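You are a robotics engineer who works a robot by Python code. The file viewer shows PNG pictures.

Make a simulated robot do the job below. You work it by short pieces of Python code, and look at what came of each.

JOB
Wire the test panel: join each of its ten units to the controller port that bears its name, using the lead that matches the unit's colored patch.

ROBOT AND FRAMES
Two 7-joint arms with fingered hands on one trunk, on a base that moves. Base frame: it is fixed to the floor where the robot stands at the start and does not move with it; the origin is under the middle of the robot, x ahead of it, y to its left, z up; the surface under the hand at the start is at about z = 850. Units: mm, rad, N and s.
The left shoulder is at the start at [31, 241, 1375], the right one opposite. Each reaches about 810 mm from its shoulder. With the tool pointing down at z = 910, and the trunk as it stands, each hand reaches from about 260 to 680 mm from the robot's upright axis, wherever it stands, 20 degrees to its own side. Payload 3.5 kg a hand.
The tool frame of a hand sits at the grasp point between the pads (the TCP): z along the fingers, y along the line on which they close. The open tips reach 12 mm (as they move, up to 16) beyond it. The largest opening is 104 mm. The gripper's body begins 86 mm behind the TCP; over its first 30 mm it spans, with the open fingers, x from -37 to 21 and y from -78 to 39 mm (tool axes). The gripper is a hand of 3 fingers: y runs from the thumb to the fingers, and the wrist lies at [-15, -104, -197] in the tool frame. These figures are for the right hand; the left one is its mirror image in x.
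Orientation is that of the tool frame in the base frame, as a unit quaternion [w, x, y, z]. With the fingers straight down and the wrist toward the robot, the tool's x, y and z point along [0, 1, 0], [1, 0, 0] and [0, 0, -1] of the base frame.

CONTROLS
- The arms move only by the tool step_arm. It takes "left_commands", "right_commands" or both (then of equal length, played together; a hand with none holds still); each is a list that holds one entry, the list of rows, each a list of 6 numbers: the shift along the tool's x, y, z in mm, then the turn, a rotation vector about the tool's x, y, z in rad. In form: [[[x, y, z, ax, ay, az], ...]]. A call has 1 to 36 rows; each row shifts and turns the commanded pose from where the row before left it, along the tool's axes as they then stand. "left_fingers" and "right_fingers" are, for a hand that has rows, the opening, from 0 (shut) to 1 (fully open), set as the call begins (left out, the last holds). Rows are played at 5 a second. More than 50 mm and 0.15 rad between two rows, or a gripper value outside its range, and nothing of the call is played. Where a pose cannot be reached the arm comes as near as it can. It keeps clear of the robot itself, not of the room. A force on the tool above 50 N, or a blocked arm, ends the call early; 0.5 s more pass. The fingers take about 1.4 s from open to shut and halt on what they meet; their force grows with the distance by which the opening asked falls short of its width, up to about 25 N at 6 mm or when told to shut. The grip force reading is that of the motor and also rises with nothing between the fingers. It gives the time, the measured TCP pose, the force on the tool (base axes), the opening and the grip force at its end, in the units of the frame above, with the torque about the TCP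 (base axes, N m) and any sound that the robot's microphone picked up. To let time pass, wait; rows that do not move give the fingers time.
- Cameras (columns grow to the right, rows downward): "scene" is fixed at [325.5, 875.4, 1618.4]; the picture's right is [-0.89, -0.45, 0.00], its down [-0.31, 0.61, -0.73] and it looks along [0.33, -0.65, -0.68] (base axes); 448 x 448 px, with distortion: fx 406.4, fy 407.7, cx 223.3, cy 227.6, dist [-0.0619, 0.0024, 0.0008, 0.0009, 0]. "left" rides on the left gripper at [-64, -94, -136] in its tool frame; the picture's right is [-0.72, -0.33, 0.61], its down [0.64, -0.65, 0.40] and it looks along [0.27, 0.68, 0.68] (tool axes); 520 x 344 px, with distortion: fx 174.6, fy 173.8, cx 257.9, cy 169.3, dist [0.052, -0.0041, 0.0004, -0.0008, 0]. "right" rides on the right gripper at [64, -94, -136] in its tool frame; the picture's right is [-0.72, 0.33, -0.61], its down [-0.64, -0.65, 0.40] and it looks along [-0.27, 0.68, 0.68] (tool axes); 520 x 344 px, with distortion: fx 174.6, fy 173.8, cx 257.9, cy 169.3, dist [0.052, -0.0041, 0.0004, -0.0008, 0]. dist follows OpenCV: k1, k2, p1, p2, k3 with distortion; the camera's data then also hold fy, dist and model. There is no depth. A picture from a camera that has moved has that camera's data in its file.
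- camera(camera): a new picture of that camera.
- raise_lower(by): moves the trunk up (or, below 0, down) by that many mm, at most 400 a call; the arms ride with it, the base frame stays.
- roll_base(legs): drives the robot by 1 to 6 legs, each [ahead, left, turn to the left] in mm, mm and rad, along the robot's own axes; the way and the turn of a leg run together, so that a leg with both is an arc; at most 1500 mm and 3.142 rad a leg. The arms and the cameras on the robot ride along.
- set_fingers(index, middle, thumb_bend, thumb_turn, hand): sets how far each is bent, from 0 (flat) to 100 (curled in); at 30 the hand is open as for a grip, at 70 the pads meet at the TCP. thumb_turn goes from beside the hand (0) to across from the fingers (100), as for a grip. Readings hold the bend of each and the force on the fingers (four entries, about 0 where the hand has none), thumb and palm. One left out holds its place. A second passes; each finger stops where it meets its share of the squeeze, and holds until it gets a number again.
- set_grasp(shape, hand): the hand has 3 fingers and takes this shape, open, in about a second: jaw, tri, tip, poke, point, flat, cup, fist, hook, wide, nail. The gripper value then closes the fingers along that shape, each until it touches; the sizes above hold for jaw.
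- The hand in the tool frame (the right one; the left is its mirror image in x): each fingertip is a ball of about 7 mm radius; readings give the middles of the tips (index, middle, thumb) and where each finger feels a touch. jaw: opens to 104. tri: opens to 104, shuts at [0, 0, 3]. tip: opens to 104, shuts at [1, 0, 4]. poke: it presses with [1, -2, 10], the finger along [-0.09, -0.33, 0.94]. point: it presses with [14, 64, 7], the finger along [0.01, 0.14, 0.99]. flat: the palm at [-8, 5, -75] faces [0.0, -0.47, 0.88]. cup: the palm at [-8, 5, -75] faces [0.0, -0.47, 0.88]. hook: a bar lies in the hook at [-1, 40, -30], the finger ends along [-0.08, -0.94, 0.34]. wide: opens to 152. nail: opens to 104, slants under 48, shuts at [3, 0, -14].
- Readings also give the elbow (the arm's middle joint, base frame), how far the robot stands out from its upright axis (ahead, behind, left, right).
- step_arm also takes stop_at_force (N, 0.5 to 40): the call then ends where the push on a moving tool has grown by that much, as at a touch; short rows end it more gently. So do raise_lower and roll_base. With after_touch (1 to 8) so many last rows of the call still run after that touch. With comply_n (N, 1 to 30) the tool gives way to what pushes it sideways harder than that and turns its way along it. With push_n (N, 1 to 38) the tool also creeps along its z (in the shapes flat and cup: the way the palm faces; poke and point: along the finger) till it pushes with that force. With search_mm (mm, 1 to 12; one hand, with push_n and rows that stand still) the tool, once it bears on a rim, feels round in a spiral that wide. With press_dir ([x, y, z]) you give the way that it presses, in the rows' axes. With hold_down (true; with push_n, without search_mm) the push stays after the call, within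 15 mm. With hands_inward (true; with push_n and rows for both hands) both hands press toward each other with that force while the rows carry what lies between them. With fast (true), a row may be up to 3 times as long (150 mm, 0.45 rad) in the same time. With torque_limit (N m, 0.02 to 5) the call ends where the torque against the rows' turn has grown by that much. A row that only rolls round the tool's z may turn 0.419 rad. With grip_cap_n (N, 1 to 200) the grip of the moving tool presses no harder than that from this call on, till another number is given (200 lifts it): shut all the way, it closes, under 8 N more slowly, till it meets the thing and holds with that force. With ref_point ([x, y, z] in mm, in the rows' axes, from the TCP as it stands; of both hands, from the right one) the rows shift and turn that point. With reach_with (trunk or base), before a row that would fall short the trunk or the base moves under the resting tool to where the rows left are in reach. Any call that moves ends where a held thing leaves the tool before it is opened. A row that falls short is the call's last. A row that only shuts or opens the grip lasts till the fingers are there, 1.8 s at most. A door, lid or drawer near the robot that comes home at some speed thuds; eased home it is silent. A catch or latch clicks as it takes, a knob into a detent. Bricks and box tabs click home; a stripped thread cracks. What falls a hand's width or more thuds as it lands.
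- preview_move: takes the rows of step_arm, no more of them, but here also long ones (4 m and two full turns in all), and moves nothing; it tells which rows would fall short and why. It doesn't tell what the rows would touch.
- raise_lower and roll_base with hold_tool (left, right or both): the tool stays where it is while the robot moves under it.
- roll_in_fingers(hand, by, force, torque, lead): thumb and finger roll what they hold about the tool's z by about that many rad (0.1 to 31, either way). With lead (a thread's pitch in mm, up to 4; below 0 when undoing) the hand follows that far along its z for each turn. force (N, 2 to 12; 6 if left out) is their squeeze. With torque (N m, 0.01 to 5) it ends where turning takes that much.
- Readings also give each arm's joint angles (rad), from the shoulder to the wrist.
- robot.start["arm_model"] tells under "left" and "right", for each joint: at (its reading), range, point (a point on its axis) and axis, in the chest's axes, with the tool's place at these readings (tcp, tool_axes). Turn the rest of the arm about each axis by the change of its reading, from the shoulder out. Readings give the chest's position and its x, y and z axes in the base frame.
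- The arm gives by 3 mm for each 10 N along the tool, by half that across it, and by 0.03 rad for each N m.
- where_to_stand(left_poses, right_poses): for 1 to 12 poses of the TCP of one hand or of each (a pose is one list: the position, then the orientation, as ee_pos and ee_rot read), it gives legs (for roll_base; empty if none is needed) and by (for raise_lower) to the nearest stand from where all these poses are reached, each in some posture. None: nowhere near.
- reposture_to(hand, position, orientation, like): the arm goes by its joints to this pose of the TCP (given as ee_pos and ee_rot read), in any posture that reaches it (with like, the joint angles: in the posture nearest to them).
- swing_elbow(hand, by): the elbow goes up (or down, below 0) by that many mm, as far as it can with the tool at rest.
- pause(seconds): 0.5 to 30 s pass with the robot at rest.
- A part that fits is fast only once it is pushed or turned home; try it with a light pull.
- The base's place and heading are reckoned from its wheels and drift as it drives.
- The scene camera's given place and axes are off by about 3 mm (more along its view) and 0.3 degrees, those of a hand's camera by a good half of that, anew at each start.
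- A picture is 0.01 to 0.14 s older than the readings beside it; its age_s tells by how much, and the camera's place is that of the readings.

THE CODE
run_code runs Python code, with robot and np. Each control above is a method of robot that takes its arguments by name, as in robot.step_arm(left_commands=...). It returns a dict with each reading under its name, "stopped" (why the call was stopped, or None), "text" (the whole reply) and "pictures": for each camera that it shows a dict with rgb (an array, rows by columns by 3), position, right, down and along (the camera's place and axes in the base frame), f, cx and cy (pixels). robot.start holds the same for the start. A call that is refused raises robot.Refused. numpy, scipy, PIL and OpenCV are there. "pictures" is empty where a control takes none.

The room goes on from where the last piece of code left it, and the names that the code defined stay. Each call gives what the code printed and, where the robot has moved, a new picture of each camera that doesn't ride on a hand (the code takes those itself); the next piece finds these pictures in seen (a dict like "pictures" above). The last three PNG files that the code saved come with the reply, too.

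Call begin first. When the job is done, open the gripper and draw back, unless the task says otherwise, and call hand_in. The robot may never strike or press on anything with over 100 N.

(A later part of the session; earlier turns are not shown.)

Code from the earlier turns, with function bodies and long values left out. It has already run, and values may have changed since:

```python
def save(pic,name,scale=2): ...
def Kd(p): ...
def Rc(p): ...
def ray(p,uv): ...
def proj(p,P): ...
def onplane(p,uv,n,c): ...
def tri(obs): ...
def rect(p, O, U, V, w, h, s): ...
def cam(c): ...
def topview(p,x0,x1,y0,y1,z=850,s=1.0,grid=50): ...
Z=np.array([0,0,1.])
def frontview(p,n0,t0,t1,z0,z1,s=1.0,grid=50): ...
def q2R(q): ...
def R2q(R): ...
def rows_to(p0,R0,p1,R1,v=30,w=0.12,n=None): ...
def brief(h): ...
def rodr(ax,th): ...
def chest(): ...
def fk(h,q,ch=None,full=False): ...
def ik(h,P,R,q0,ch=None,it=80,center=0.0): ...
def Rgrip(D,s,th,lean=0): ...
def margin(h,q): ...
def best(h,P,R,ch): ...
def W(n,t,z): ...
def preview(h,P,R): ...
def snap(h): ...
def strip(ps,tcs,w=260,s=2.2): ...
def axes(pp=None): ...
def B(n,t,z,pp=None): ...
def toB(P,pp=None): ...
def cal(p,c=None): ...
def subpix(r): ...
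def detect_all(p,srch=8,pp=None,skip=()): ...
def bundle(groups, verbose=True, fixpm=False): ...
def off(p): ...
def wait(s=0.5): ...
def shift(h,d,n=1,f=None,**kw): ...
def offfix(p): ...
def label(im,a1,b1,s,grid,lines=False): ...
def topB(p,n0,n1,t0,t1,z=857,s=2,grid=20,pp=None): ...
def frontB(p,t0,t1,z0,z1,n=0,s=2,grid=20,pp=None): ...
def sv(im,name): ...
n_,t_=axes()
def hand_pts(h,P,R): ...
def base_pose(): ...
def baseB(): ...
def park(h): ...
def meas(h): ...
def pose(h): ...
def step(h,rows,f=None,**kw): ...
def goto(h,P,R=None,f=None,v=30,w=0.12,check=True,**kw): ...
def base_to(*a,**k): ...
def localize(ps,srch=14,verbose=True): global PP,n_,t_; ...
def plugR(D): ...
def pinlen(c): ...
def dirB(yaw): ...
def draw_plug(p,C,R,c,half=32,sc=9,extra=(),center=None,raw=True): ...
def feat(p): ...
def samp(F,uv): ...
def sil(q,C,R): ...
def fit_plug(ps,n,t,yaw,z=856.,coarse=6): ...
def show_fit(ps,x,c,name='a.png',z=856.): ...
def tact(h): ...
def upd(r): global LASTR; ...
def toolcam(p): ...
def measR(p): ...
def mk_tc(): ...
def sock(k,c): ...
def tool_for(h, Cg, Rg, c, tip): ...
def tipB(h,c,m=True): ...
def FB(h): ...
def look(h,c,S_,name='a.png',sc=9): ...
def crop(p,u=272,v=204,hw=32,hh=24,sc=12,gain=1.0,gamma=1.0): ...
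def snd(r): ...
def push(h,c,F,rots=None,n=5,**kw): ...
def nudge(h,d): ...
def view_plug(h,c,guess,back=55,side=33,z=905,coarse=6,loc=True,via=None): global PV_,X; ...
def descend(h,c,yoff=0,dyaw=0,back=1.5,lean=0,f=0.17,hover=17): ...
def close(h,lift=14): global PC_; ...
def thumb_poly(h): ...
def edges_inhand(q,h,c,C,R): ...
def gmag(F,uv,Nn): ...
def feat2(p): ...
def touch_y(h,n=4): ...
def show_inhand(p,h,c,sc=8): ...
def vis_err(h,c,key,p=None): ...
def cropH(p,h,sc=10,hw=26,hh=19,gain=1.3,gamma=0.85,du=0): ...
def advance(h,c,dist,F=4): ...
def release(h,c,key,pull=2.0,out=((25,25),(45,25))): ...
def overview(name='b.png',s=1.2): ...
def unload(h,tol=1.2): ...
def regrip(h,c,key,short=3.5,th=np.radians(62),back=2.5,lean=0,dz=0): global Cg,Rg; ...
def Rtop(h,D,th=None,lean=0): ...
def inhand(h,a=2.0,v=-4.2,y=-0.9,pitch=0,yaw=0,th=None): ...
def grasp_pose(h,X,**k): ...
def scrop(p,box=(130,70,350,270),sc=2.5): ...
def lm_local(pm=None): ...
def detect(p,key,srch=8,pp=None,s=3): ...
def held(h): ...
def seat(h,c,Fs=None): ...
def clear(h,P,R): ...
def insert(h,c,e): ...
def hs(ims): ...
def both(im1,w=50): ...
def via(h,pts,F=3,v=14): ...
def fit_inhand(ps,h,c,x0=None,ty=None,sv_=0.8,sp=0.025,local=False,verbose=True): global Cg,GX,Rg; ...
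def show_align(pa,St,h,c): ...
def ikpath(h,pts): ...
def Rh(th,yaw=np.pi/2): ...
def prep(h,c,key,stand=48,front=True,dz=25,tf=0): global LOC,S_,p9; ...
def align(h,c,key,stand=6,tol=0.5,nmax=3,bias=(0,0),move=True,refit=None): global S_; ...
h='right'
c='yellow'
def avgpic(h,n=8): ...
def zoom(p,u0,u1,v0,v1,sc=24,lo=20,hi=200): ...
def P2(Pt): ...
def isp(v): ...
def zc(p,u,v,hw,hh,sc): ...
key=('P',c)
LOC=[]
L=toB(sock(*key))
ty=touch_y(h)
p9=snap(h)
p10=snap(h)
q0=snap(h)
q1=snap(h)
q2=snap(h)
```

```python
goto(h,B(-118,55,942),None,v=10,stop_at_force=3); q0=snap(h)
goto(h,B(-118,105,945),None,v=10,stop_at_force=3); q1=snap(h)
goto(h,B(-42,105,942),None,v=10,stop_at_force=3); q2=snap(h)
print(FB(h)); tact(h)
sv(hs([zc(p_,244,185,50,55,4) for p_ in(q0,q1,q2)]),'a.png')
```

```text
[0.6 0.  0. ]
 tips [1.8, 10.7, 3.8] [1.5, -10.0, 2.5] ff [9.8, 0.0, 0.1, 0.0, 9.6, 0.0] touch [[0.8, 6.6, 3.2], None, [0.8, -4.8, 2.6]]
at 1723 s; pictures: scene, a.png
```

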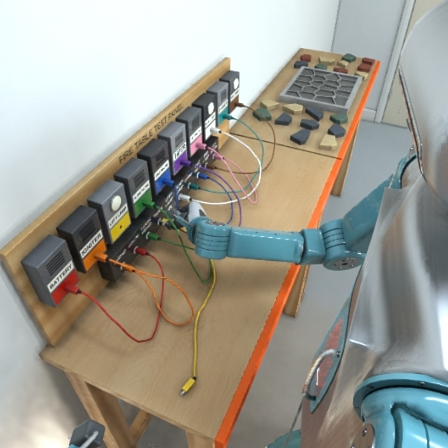

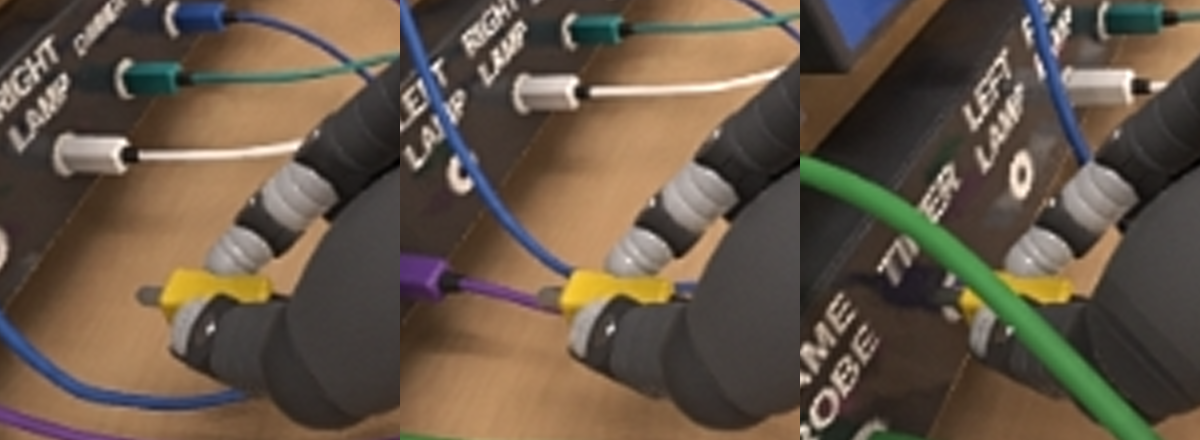

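```python
goto(h,B(-44,52,938),None,v=8,stop_at_force=3); q0=snap(h)
goto(h,B(-50,L[1],L[2]+7),None,v=8,stop_at_force=3); ty=touch_y(h); p9=snap(h); p10=snap(h); print(FB(h),ty); tact(h)
LOC=LOC[:2]+[LOC[-1],p9]; localize(LOC); S_=sock(*key)
fit_inhand([p9,p10],h,c,x0=[0.2,-4.7,0.8,np.radians(1.0),np.radians(0.9)],local=True)
sv(hs([zc(p_,244,190,50,45,5) for p_ in(q0,p9)]),'a.png'); sv(show_inhand(p9,h,c,8),'c.png')
```

```text
[-0.2 -0.2  0.2] [0.95  1.    2.825]
 tips [1.8, 10.7, 3.8] [0.9, -10.8, 1.7] ff [9.7, 0.0, 0.1, 0.0, 9.7, 0.0] touch [[1.1, 6.4, 2.9], None, [1.1, -4.2, 2.9]]
PP [8.334575e+02 2.022401e+02 1.050000e-01] change [ 0.03  -0.564  0.001] n det [5, 4, 7, 5] cost 2.6
inhand a,v,y [ 0.2 -4.8  0.4] pitch,yaw deg [ 1.1 -0.4] pts [33, 33]
at 1730 s; pictures: scene, a.png, c.png
```

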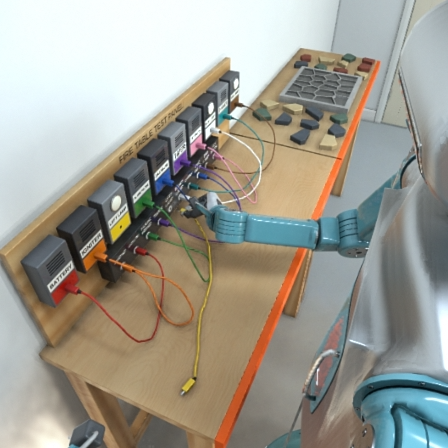

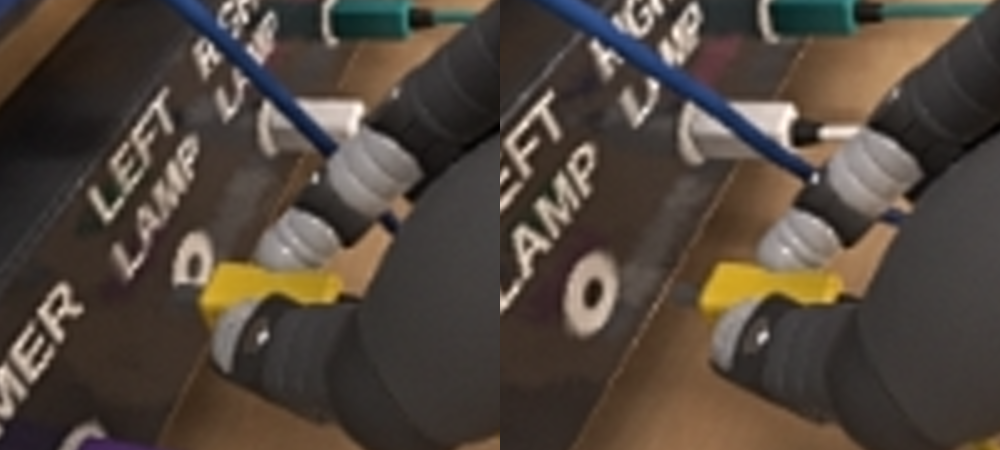

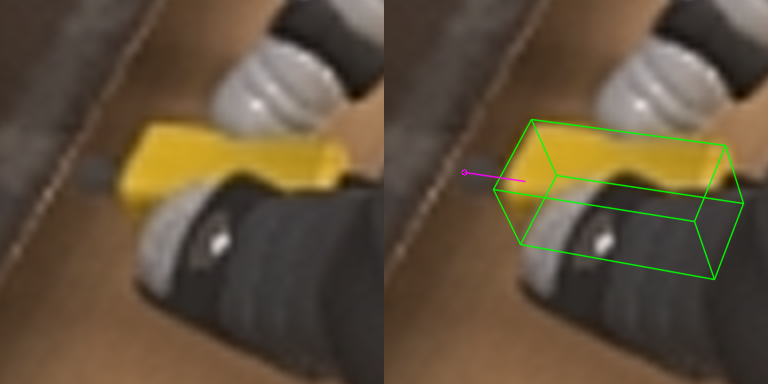

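```python
e,pa,St=align(h,c,key,stand=6,bias=(-0.3,0),refit=True); print(FB(h),np.round(tipB(h,c)-toB(S_),1),np.round(GX[:3],1),np.round(np.degrees(GX[3:]),1)); tact(h)
pav=avgpic(h,5)
sv(hs([show_align(pa,St,h,c),zoom(pav,212,248,190,220,sc=12)]),'a.png')
```

```text
err [ 4.98  0.67 -0.92] yaw 0.1
 err [ 4.68  1.07 -0.43] yaw -0.2
 err [ 4.39  0.01 -0.02] yaw 0.4
[ 0.1 -0.2 -0.2] [-4.   0.3 -0.6] [ 0.2 -4.8  0.4] [1.3 0.4]
 tips [1.8, 10.7, 3.8] [0.9, -10.8, 1.7] ff [9.8, 0.0, 0.0, 0.0, 9.7, 0.1] touch [[0.5, 7.5, 2.1], None, [0.9, -5.3, 3.0]]
at 1733 s; pictures: scene, a.png
```

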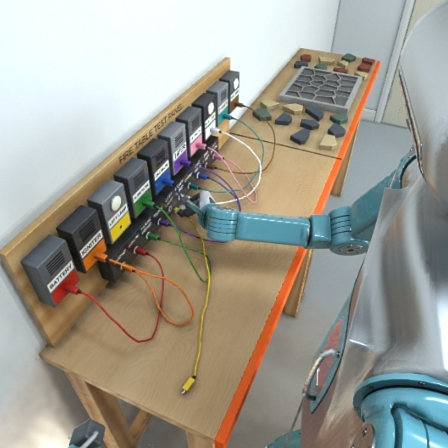

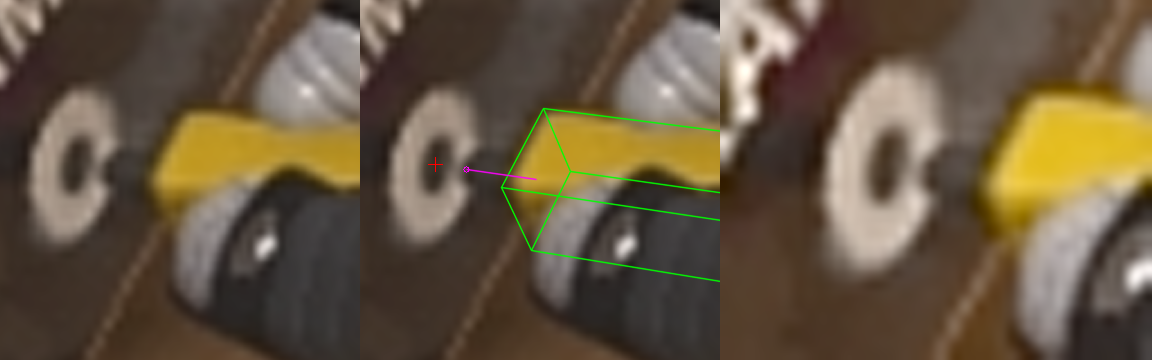

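```python
t0=tipB(h,c,False)[0]
pb=advance(h,c,e[0]+8,F=3); tact(h)
print('depth',0.5*((tipB(h,c)[0]-t0-e[0])+(tipB(h,c)-toB(S_))[0]))
pb=avgpic(h,6)
sv(hs([zoom(pav,212,248,190,220,sc=16),zoom(pb,216,252,190,220,sc=16)]),'a.png')
```

```text
advance: tip [ 2.   0.5 -0.3] F [-1.4 -1.7 -0.1] ff 23.4 True []
 tips [2.0, 10.0, 4.2] [0.0, -9.6, 2.3] ff [23.4, 0.0, 0.0, 0.1, 21.7, 0.0] touch [[0.5, 7.1, 2.6], None, [-0.3, -4.7, 3.5]]
depth 2.5165106972151925
at 1736 s; pictures: scene, a.png
```

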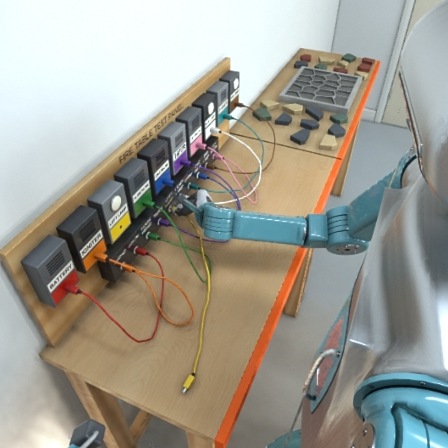

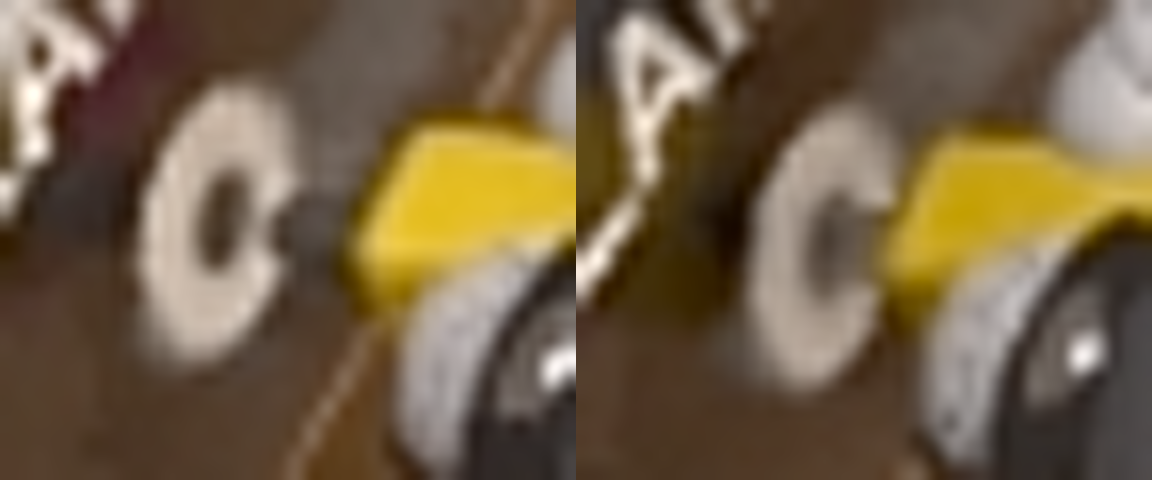

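```python
ok=seat(h,c); tact(h); pc=avgpic(h,3)
if ok: push(h,c,15,n=4)
print('snapped',ok)
sv(hs([zoom(pb,218,268,190,222,sc=12),zoom(pc,218,268,190,222,sc=12)]),'a.png')
```

```text
push 9 [ 4.9 -0.3  0.1] [-5.  -2.2  0.7] 24.7 [] None
push 14 [ 9.8 -0.5  1.7] [-9.9 -2.   1.2] 25.1 ['heard: snap'] None
 tips [2.0, 10.0, 4.2] [-0.6, -9.1, 2.0] ff [25.1, 0.0, 0.1, 0.1, 23.1, 0.1] touch [[1.2, 6.5, 4.9], None, [-1.1, -5.3, 2.9]]
push 15 [11.9 -1.2 -1.3] [-10.9  -1.8   1.5] 25.1 [] None
snapped True
at 1740 s; pictures: scene, a.png
```

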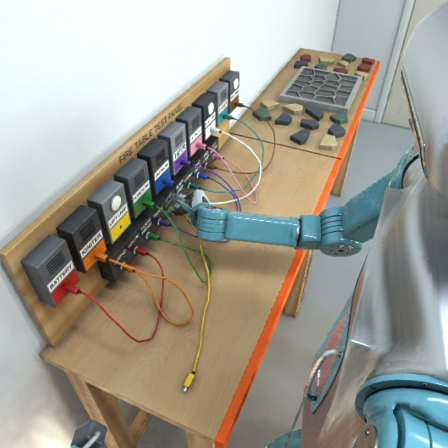

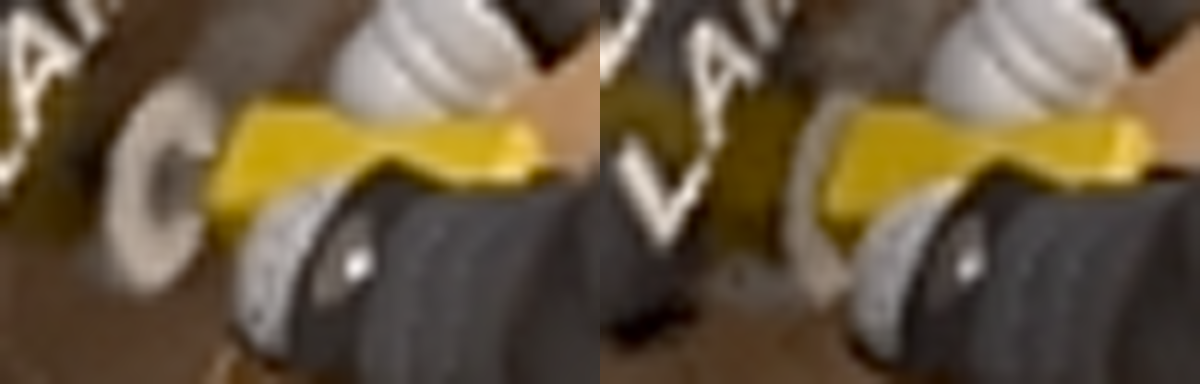

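```python
im=release(h,c,key,out=((25,25),(35,35))); sv(im,'a.png')
print(np.round(toB(pose(h)[0])),FB(h)); save(snap(h),'b.png',2)
```

```text
pull [ 2.9 -1.4 -0.2] tip [ 9.3  0.1 -0.9]
[-78.  29. 976.] [ 0.1 -0.  -0.1]
at 1751 s; pictures: scene, a.png, b.png
```

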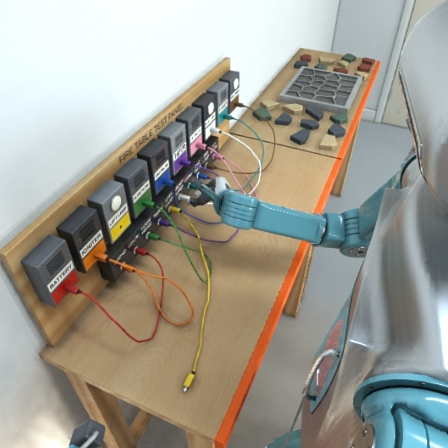

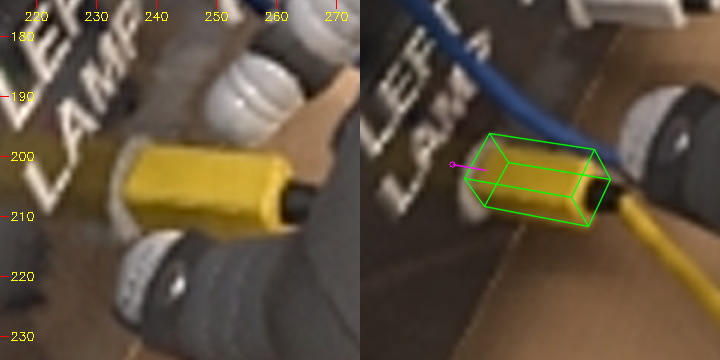

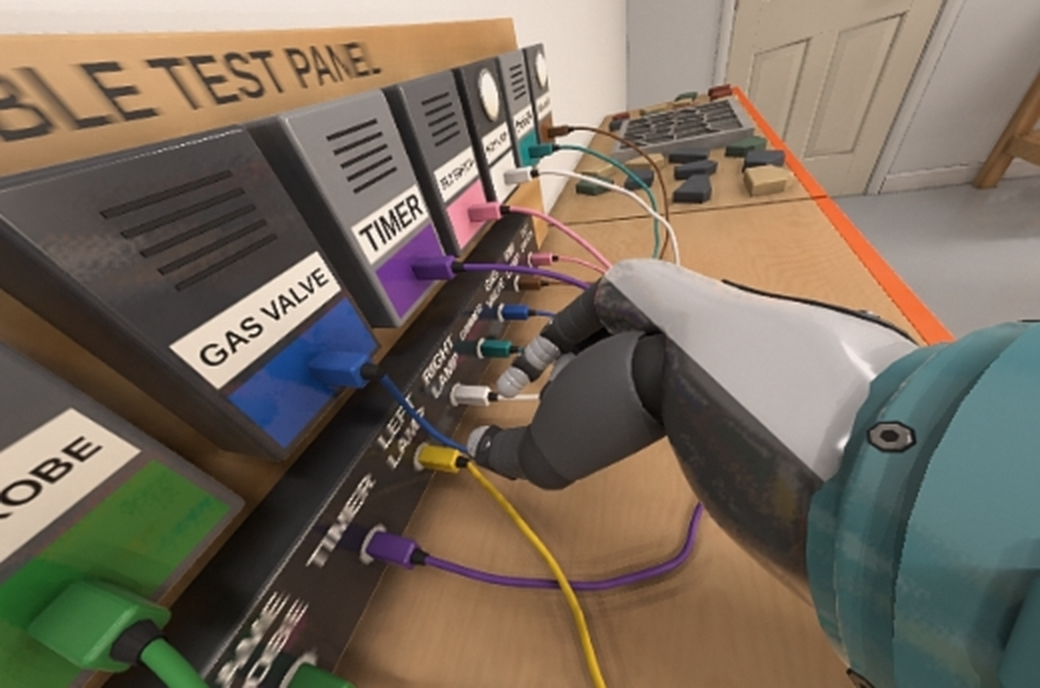

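```python
goto(h,B(-125,50,1040),None,v=14,stop_at_force=4); goto(h,B(-125,70,1100),None,v=20,stop_at_force=4)
goto(h,B(-135,100,1110),Rtop(h,dirB(0.85)),v=20,stop_at_force=4); pA=snap(h)
r=base_to(530,-665)
goto(h,B(-225,330,1020),Rh(55),f=0.17,v=20,stop_at_force=4); wait(); p=snap(h); localize([p],srch=22)
save(pA,'c.png',2); sv(topB(p,-320,-180,330,490,z=856,s=5,grid=10),'a.png'); save(p,'b.png',2)
```

```text
base [-6.65803e+02  5.28587e+02 -5.00000e-03] None
PP [8.337109e+02 2.024118e+02 1.050000e-01] change [ 2.534e-01  1.718e-01 -1.000e-04] n det [4] cost 0.7
at 1767 s; pictures: scene, c.png, a.png, b.png
```

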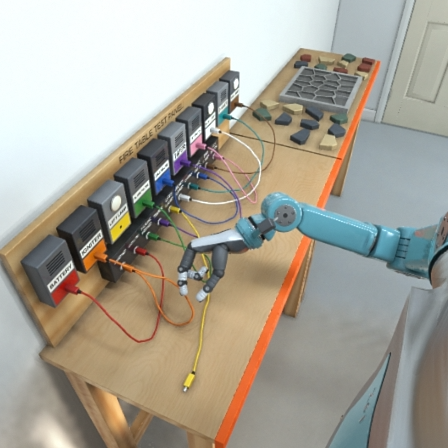

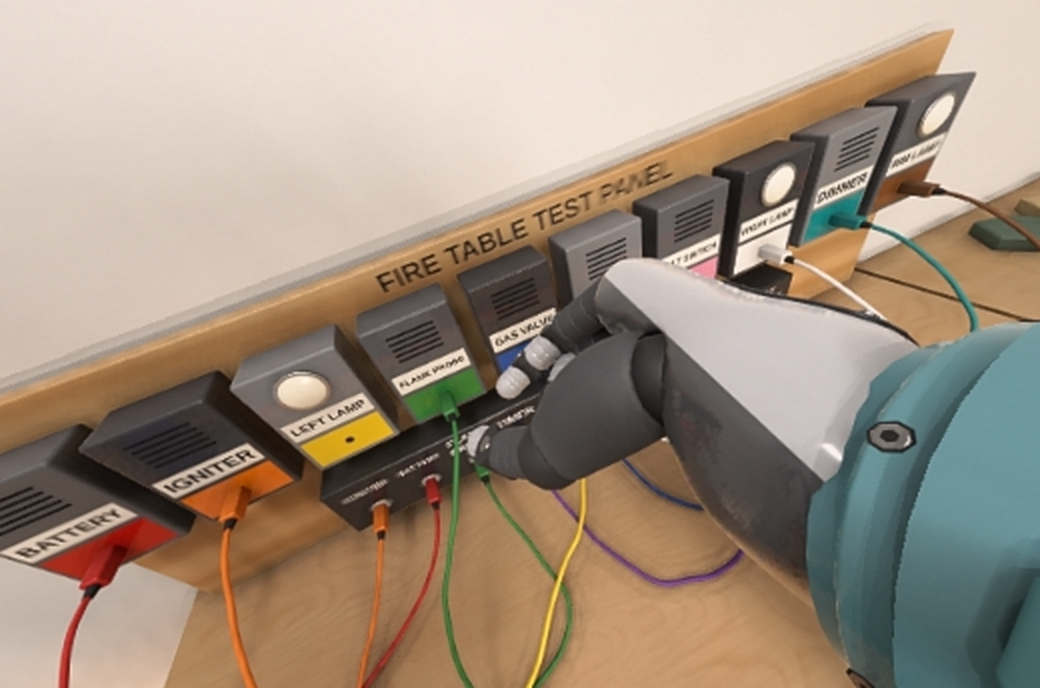

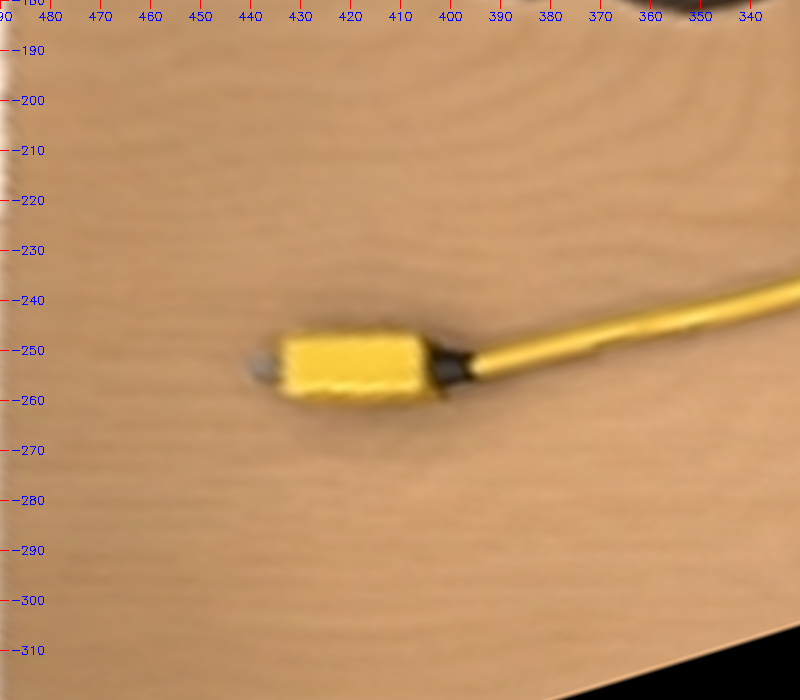

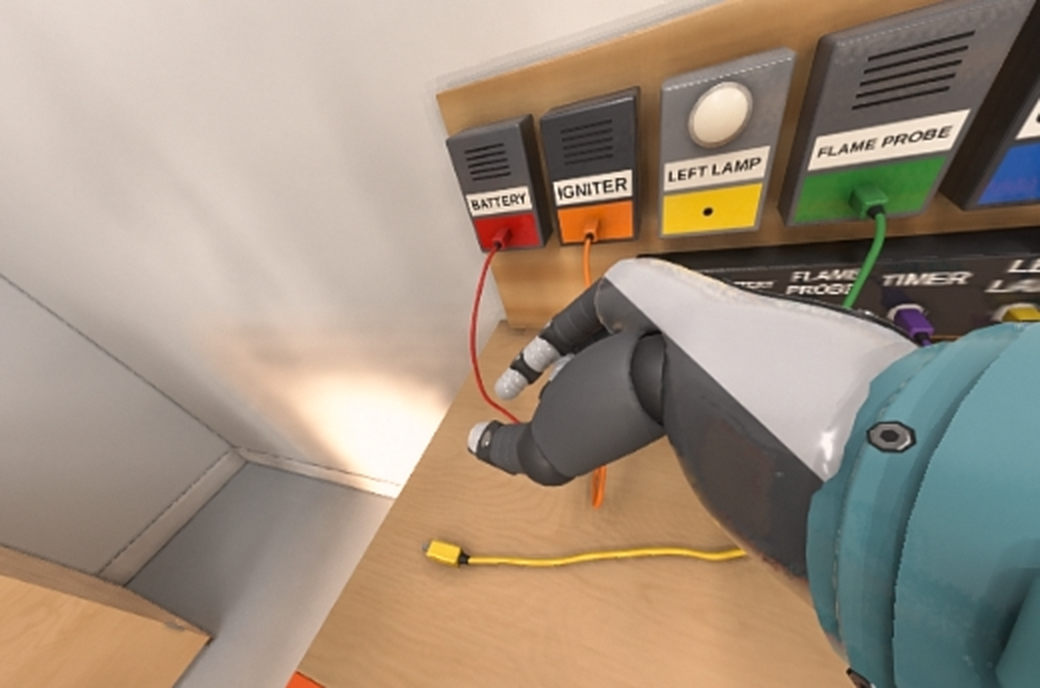

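```python
im=view_plug(h,c,(-254,416,1.585),back=72,side=30,z=915,loc=False)
sv(both(im),'a.png')
```

```text
yellow plug [-254.064  416.961    1.598] score 0.452
at 1769 s; pictures: scene, a.png
```

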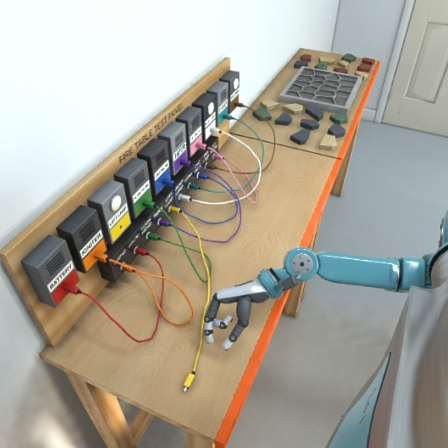

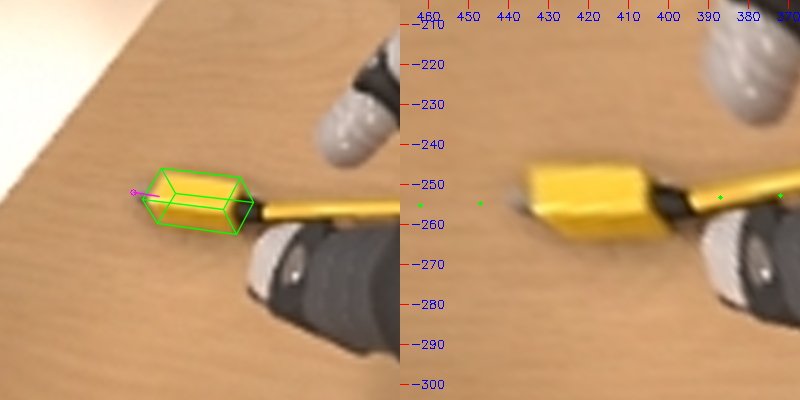

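```python
X=np.array([-254.1,417.0,1.575])
im=descend(h,c,back=2.0); sv(im,'a.png'); print(FB(h))
```

```text
down at [-252.9  411.7  860.4] aim [-253.7  412.   860.9] True
 tips [0.6, 14.7, 3.9] [1.1, -16.9, 3.1] ff [0.0, 0.0, 0.0, 0.0, 1.3, 0.0] touch [None, None, [-4.6, -17.4, 12.0]]
[-0.3  0.8  1.3]
at 1773 s; pictures: scene, a.png
```

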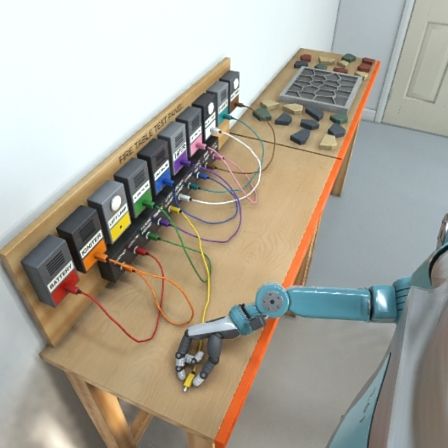

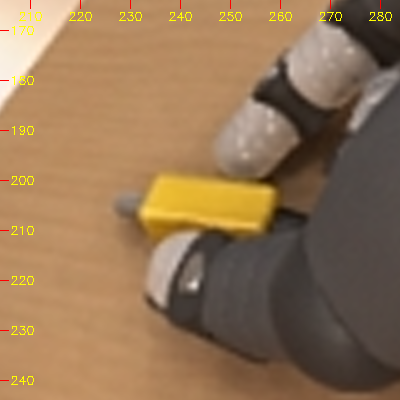

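```python
im=close(h); assert held(h); PL_=avgpic(h,3)
sv(hs([zc(PC_,244,205,30,25,10),zc(PL_,244,205,30,25,10)]),'c.png')
ok=via(h,[(B(-255,385,925),None),(B(-245,320,1010),None),(B(-215,270,1085),None)],F=3,v=12); print(ok,FB(h),held(h))
r=base_to(555,-620,hold_tool='right'); print(np.round(toB(pose(h)[0])),FB(h),held(h))
sv(scrop(snap('scene'),(90,150,290,370),4),'b.png')
```

```text
open 8.5
 tips [1.2, 10.2, 4.1] [0.1, -10.9, 3.2] ff [10.0, 0.1, 0.0, 0.0, 10.6, 0.0] touch [[0.5, 5.8, 2.9], None, [1.9, -6.1, 4.2]]
 tips [0.9, 10.8, 3.6] [0.1, -10.9, 3.2] ff [10.4, 0.0, 0.0, 0.1, 10.5, 0.0] touch [[1.4, 5.8, 4.0], None, [1.0, -6.5, 3.8]]
open 8.6 F [ 0.7 -0.2 -0.4]
True [-0.1  0.7 -0.7] True
base [-6.23070e+02  5.57956e+02 -1.00000e-03] None
[-213.  270. 1083.] [-0.8  0.2  0.2] True
at 1792 s; pictures: scene, c.png, b.png
```

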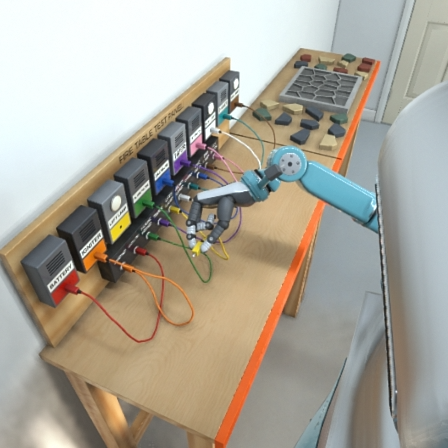

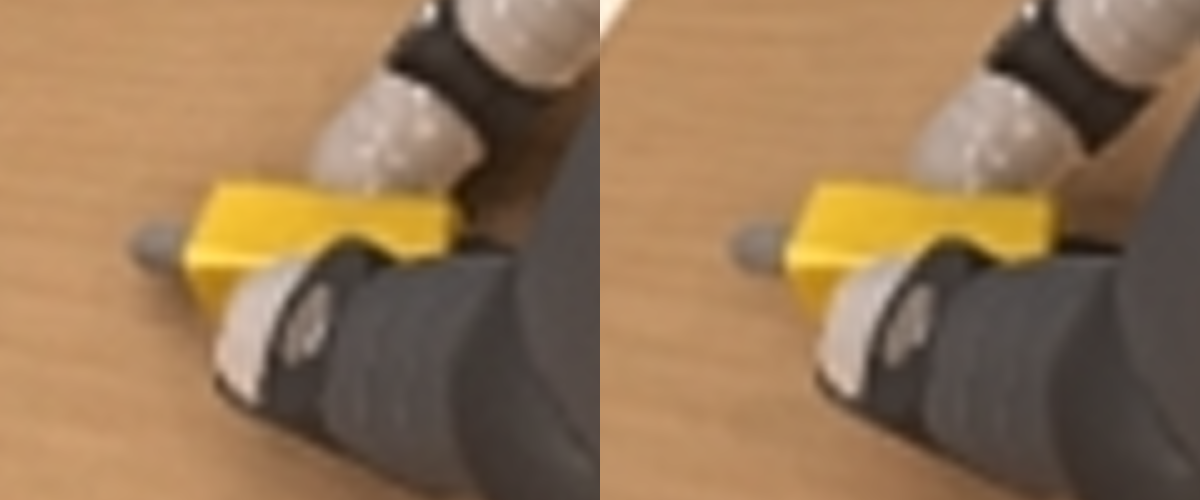

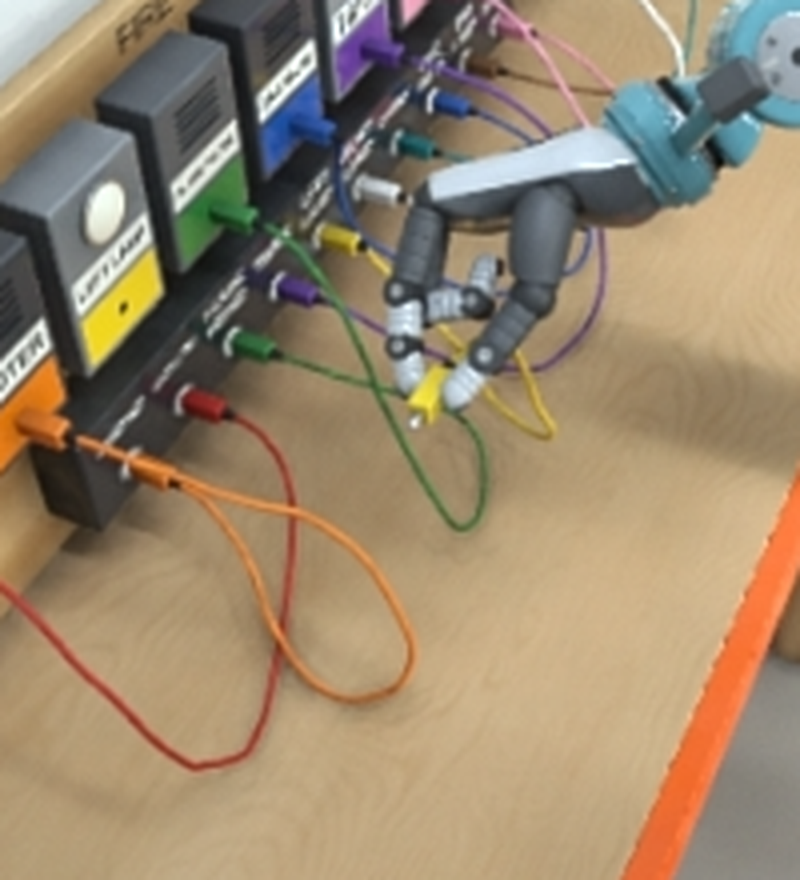

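```python
key=('U',c)
im=prep(h,c,key,dz=35); sv(im,'c.png'); save(p9,'a.png',2); print(FB(h),held(h)); tact(h)
```

```text
PP [8.335021e+02 2.021446e+02 1.050000e-01] change [-0.2089 -0.2673  0.    ] n det [2] cost 0.0
PP [8.345030e+02 2.033755e+02 1.037000e-01] change [ 1.0009  1.231  -0.0013] n det [2, 6] cost 1.7
touch [ 1.2 -0.1  3.1]
inhand a,v,y [ 1.5 -4.3 -0.2] pitch,yaw deg [ 3.1 -0.8] pts [34, 34]
[ 0.4 -0.2  0. ] True
 tips [1.3, 10.8, 3.8] [0.1, -10.9, 3.2] ff [9.7, 0.0, 0.0, 0.0, 10.0, 0.1] touch [[0.7, 5.7, 3.1], None, [0.7, -5.9, 2.5]]
at 1800 s; pictures: scene, c.png, a.png
```

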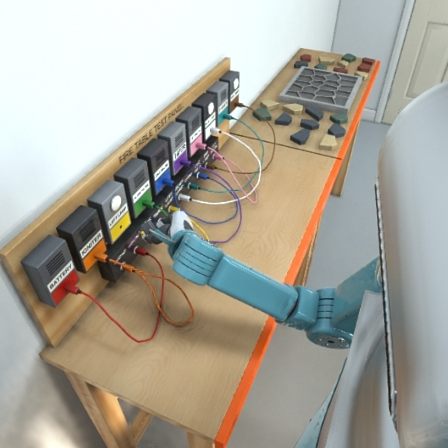

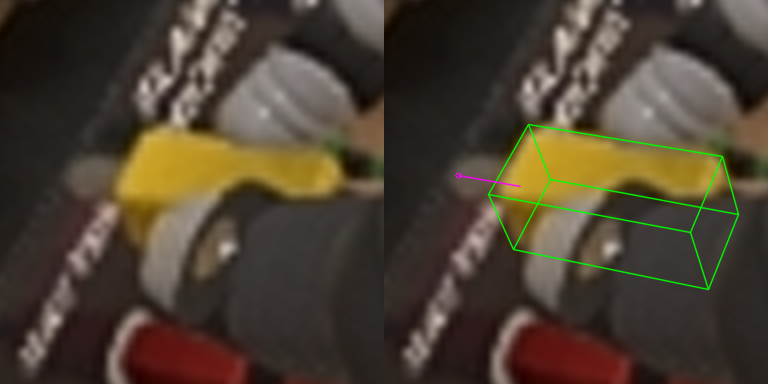

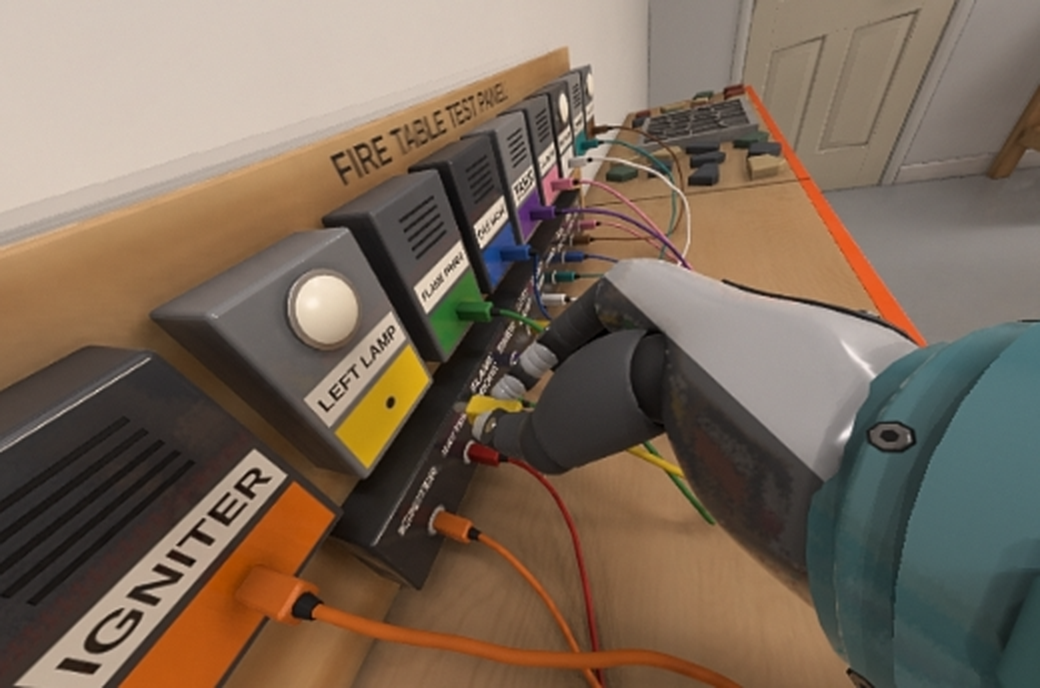

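```python
fit_inhand([p9,snap(h)],h,c,ty=touch_y(h))
e,pa,St=align(h,c,key,stand=7,bias=(-0.3,0)); print(FB(h),np.round(tipB(h,c)-toB(S_),1),np.round(GX[:3],1),np.round(np.degrees(GX[3:]),1)); tact(h)
pav=avgpic(h,5)
sv(hs([show_align(pa,St,h,c),zoom(pav,212,248,190,220,sc=12,hi=240)]),'a.png')
```

```text
inhand a,v,y [ 1.2 -4.6 -0.1] pitch,yaw deg [6.3 0.8] pts [35, 35]
 err [ 5.87  1.23 -1.17] yaw -1.9
 err [ 6.49 -0.81 -0.  ] yaw -0.3
 err [ 7.45 -0.33 -0.04] yaw 1.4
 err [ 7.6  -0.75  0.51] yaw 1.6
[-0.4 -0.2 -0.3] [-8.5  1.4 -1.2] [ 1.  -4.6 -0.3] [6.3 1.6]
 tips [1.3, 10.1, 2.9] [0.1, -10.9, 3.2] ff [9.7, 0.1, 0.0, 0.1, 9.7, 0.0] touch [[1.2, 5.8, 3.1], None, [1.2, -5.8, 3.1]]
at 1808 s; pictures: scene, a.png
```

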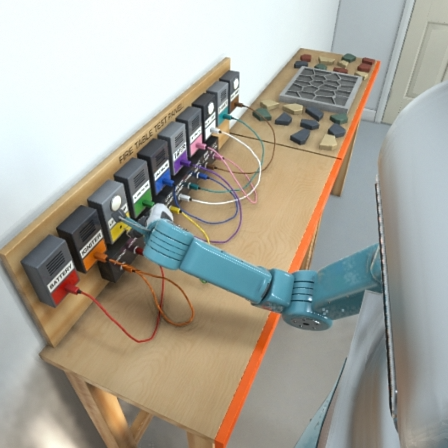

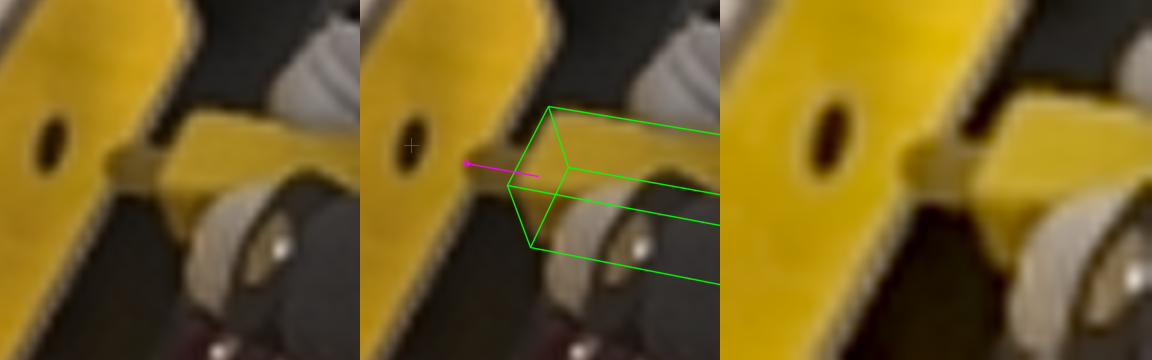

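```python
shift(h,n_*3.5+t_*(-0.8)+Z*0.45,n=3)
e,pa,St=align(h,c,key,bias=(-0.2,0),move=False,nmax=2,tol=0.45); print(FB(h),np.round(tipB(h,c)-toB(S_),1),np.round(GX[:3],1),np.round(np.degrees(GX[3:]),1)); tact(h)
pav=avgpic(h,5)
sv(hs([show_align(pa,St,h,c),zoom(pav,212,248,190,220,sc=12,hi=240)]),'a.png')
```

```text
err [ 2.97  0.71 -0.61] yaw 0.4
 err [ 2.51  0.79 -0.06] yaw -0.4
 err [ 3.2  -0.15  0.49] yaw -0.2
[ 0.7 -0.3 -0.2] [-3.8 -0.6 -0.6] [ 1.2 -4.6 -0.4] [ 6.4 -0.2]
 tips [1.3, 10.1, 2.9] [0.1, -10.9, 3.2] ff [9.5, 0.0, 0.0, 0.0, 9.4, 0.0] touch [[0.8, 5.5, 2.7], None, [1.2, -5.7, 3.2]]
at 1812 s; pictures: scene, a.png
```

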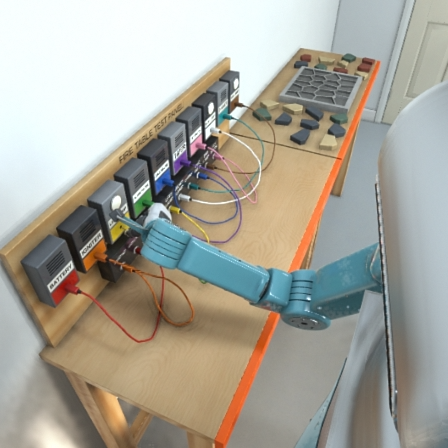

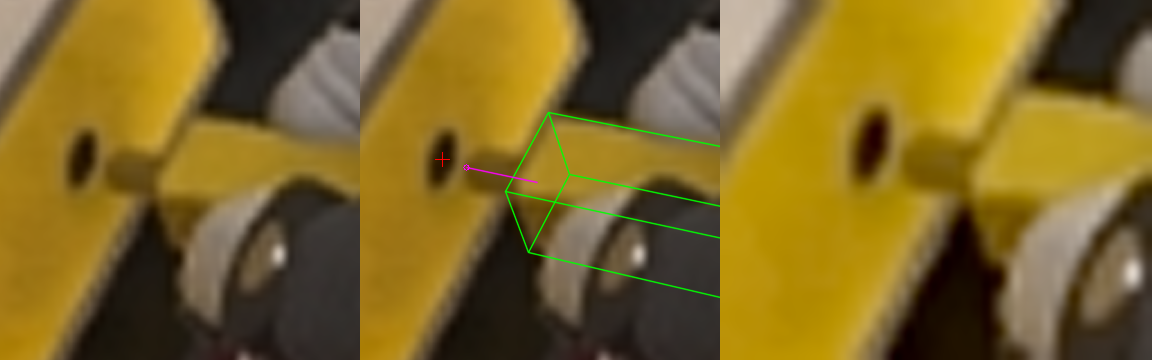

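```python
t0=tipB(h,c,False)[0]
r=shift(h,n_*1.5-t_*0.25+Z*0.3,n=2,stop_at_force=3)
pb=advance(h,c,e[0]+6.5,F=3); tact(h)
print('depth',0.5*((tipB(h,c)[0]-t0-e[0])+(tipB(h,c)-toB(S_))[0]))
pb=avgpic(h,6)
sv(hs([zoom(pav,212,248,190,220,sc=16,hi=240),zoom(pb,216,252,190,220,sc=16,hi=240)]),'a.png')
```

```text
advance: tip [ 2.9 -1.7  0.2] F [-0.6 -0.1 -0.6] ff 10.4 True []
 tips [0.8, 9.6, 4.8] [0.1, -10.9, 3.2] ff [10.4, 0.0, 0.0, 0.0, 10.3, 0.0] touch [[1.1, 6.3, 3.0], None, [0.0, -5.8, 2.1]]
depth 3.090924843844093
at 1815 s; pictures: scene, a.png
```

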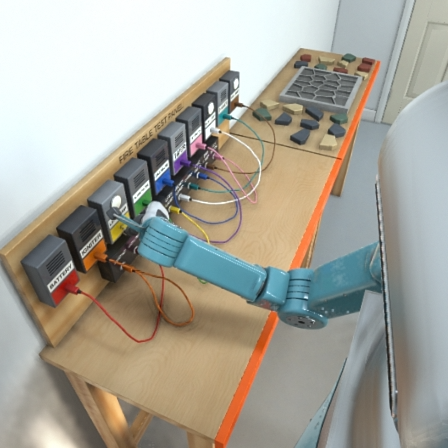

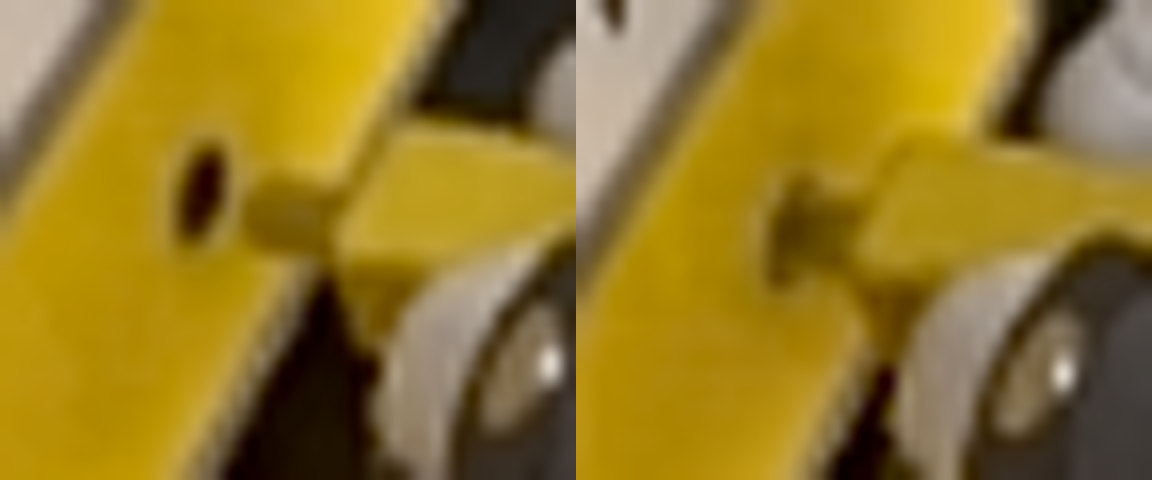

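```python
ok=seat(h,c); tact(h); pc=avgpic(h,3)
if ok: push(h,c,15,n=4)
print('snapped',ok)
sv(hs([zoom(pb,218,268,190,222,sc=12,hi=240),zoom(pc,218,268,190,222,sc=12,hi=240)]),'a.png')
```

```text
push 9 [ 6.3  0.  -0.8] [-4.4 -0.2  0.5] 23.4 [] None
push 14 [ 7.8 -0.8  1. ] [-10.4   0.3   1.3] 24.1 [] None
push 17 [10.3 -1.4 -0.7] [-12.1  -0.1   0.6] 25.4 ['heard: snap'] None
 tips [0.5, 10.2, 3.9] [-0.3, -10.3, 1.5] ff [25.4, 0.0, 0.0, 0.1, 25.8, 0.0] touch [[0.9, 6.8, 3.4], None, [-0.4, -4.9, 2.8]]
push 15 [10.6 -1.4 -0.5] [-14.3   0.4   0.2] 25.5 [] None
snapped True
at 1820 s; pictures: scene, a.png
```

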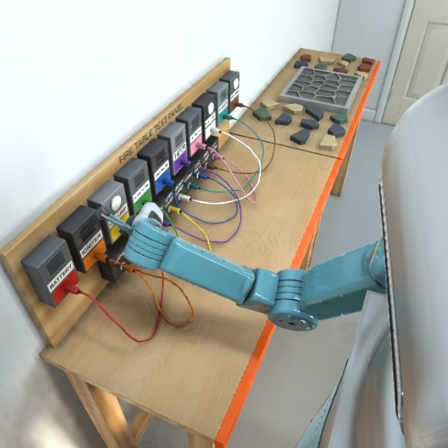

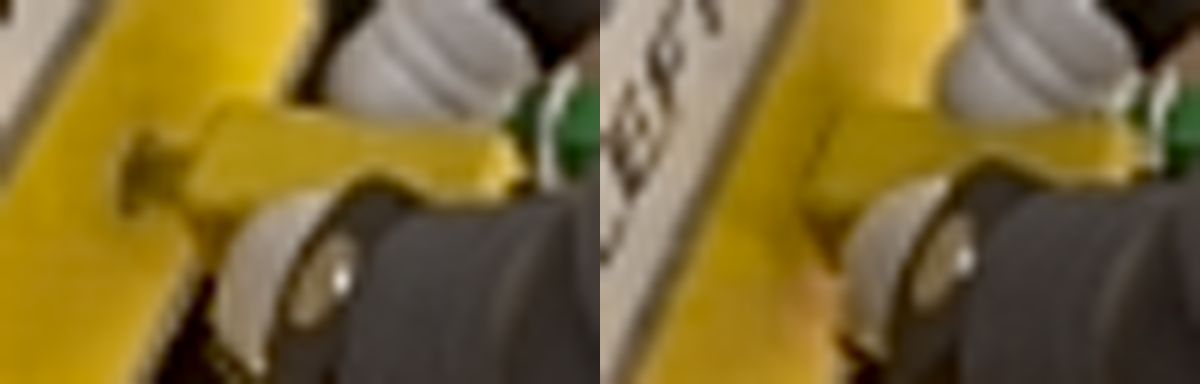

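```python
im=release(h,c,key,out=((25,25),(35,35))); sv(im,'a.png')
print(np.round(toB(pose(h)[0])),FB(h)); save(snap(h),'b.png',2)
```

```text
pull [ 2.2  1.  -1. ] tip [ 9.  -1.2 -2.3]
[ -80.  230. 1079.] [ 0.8  0.1 -0.2]
at 1834 s; pictures: scene, a.png, b.png
```

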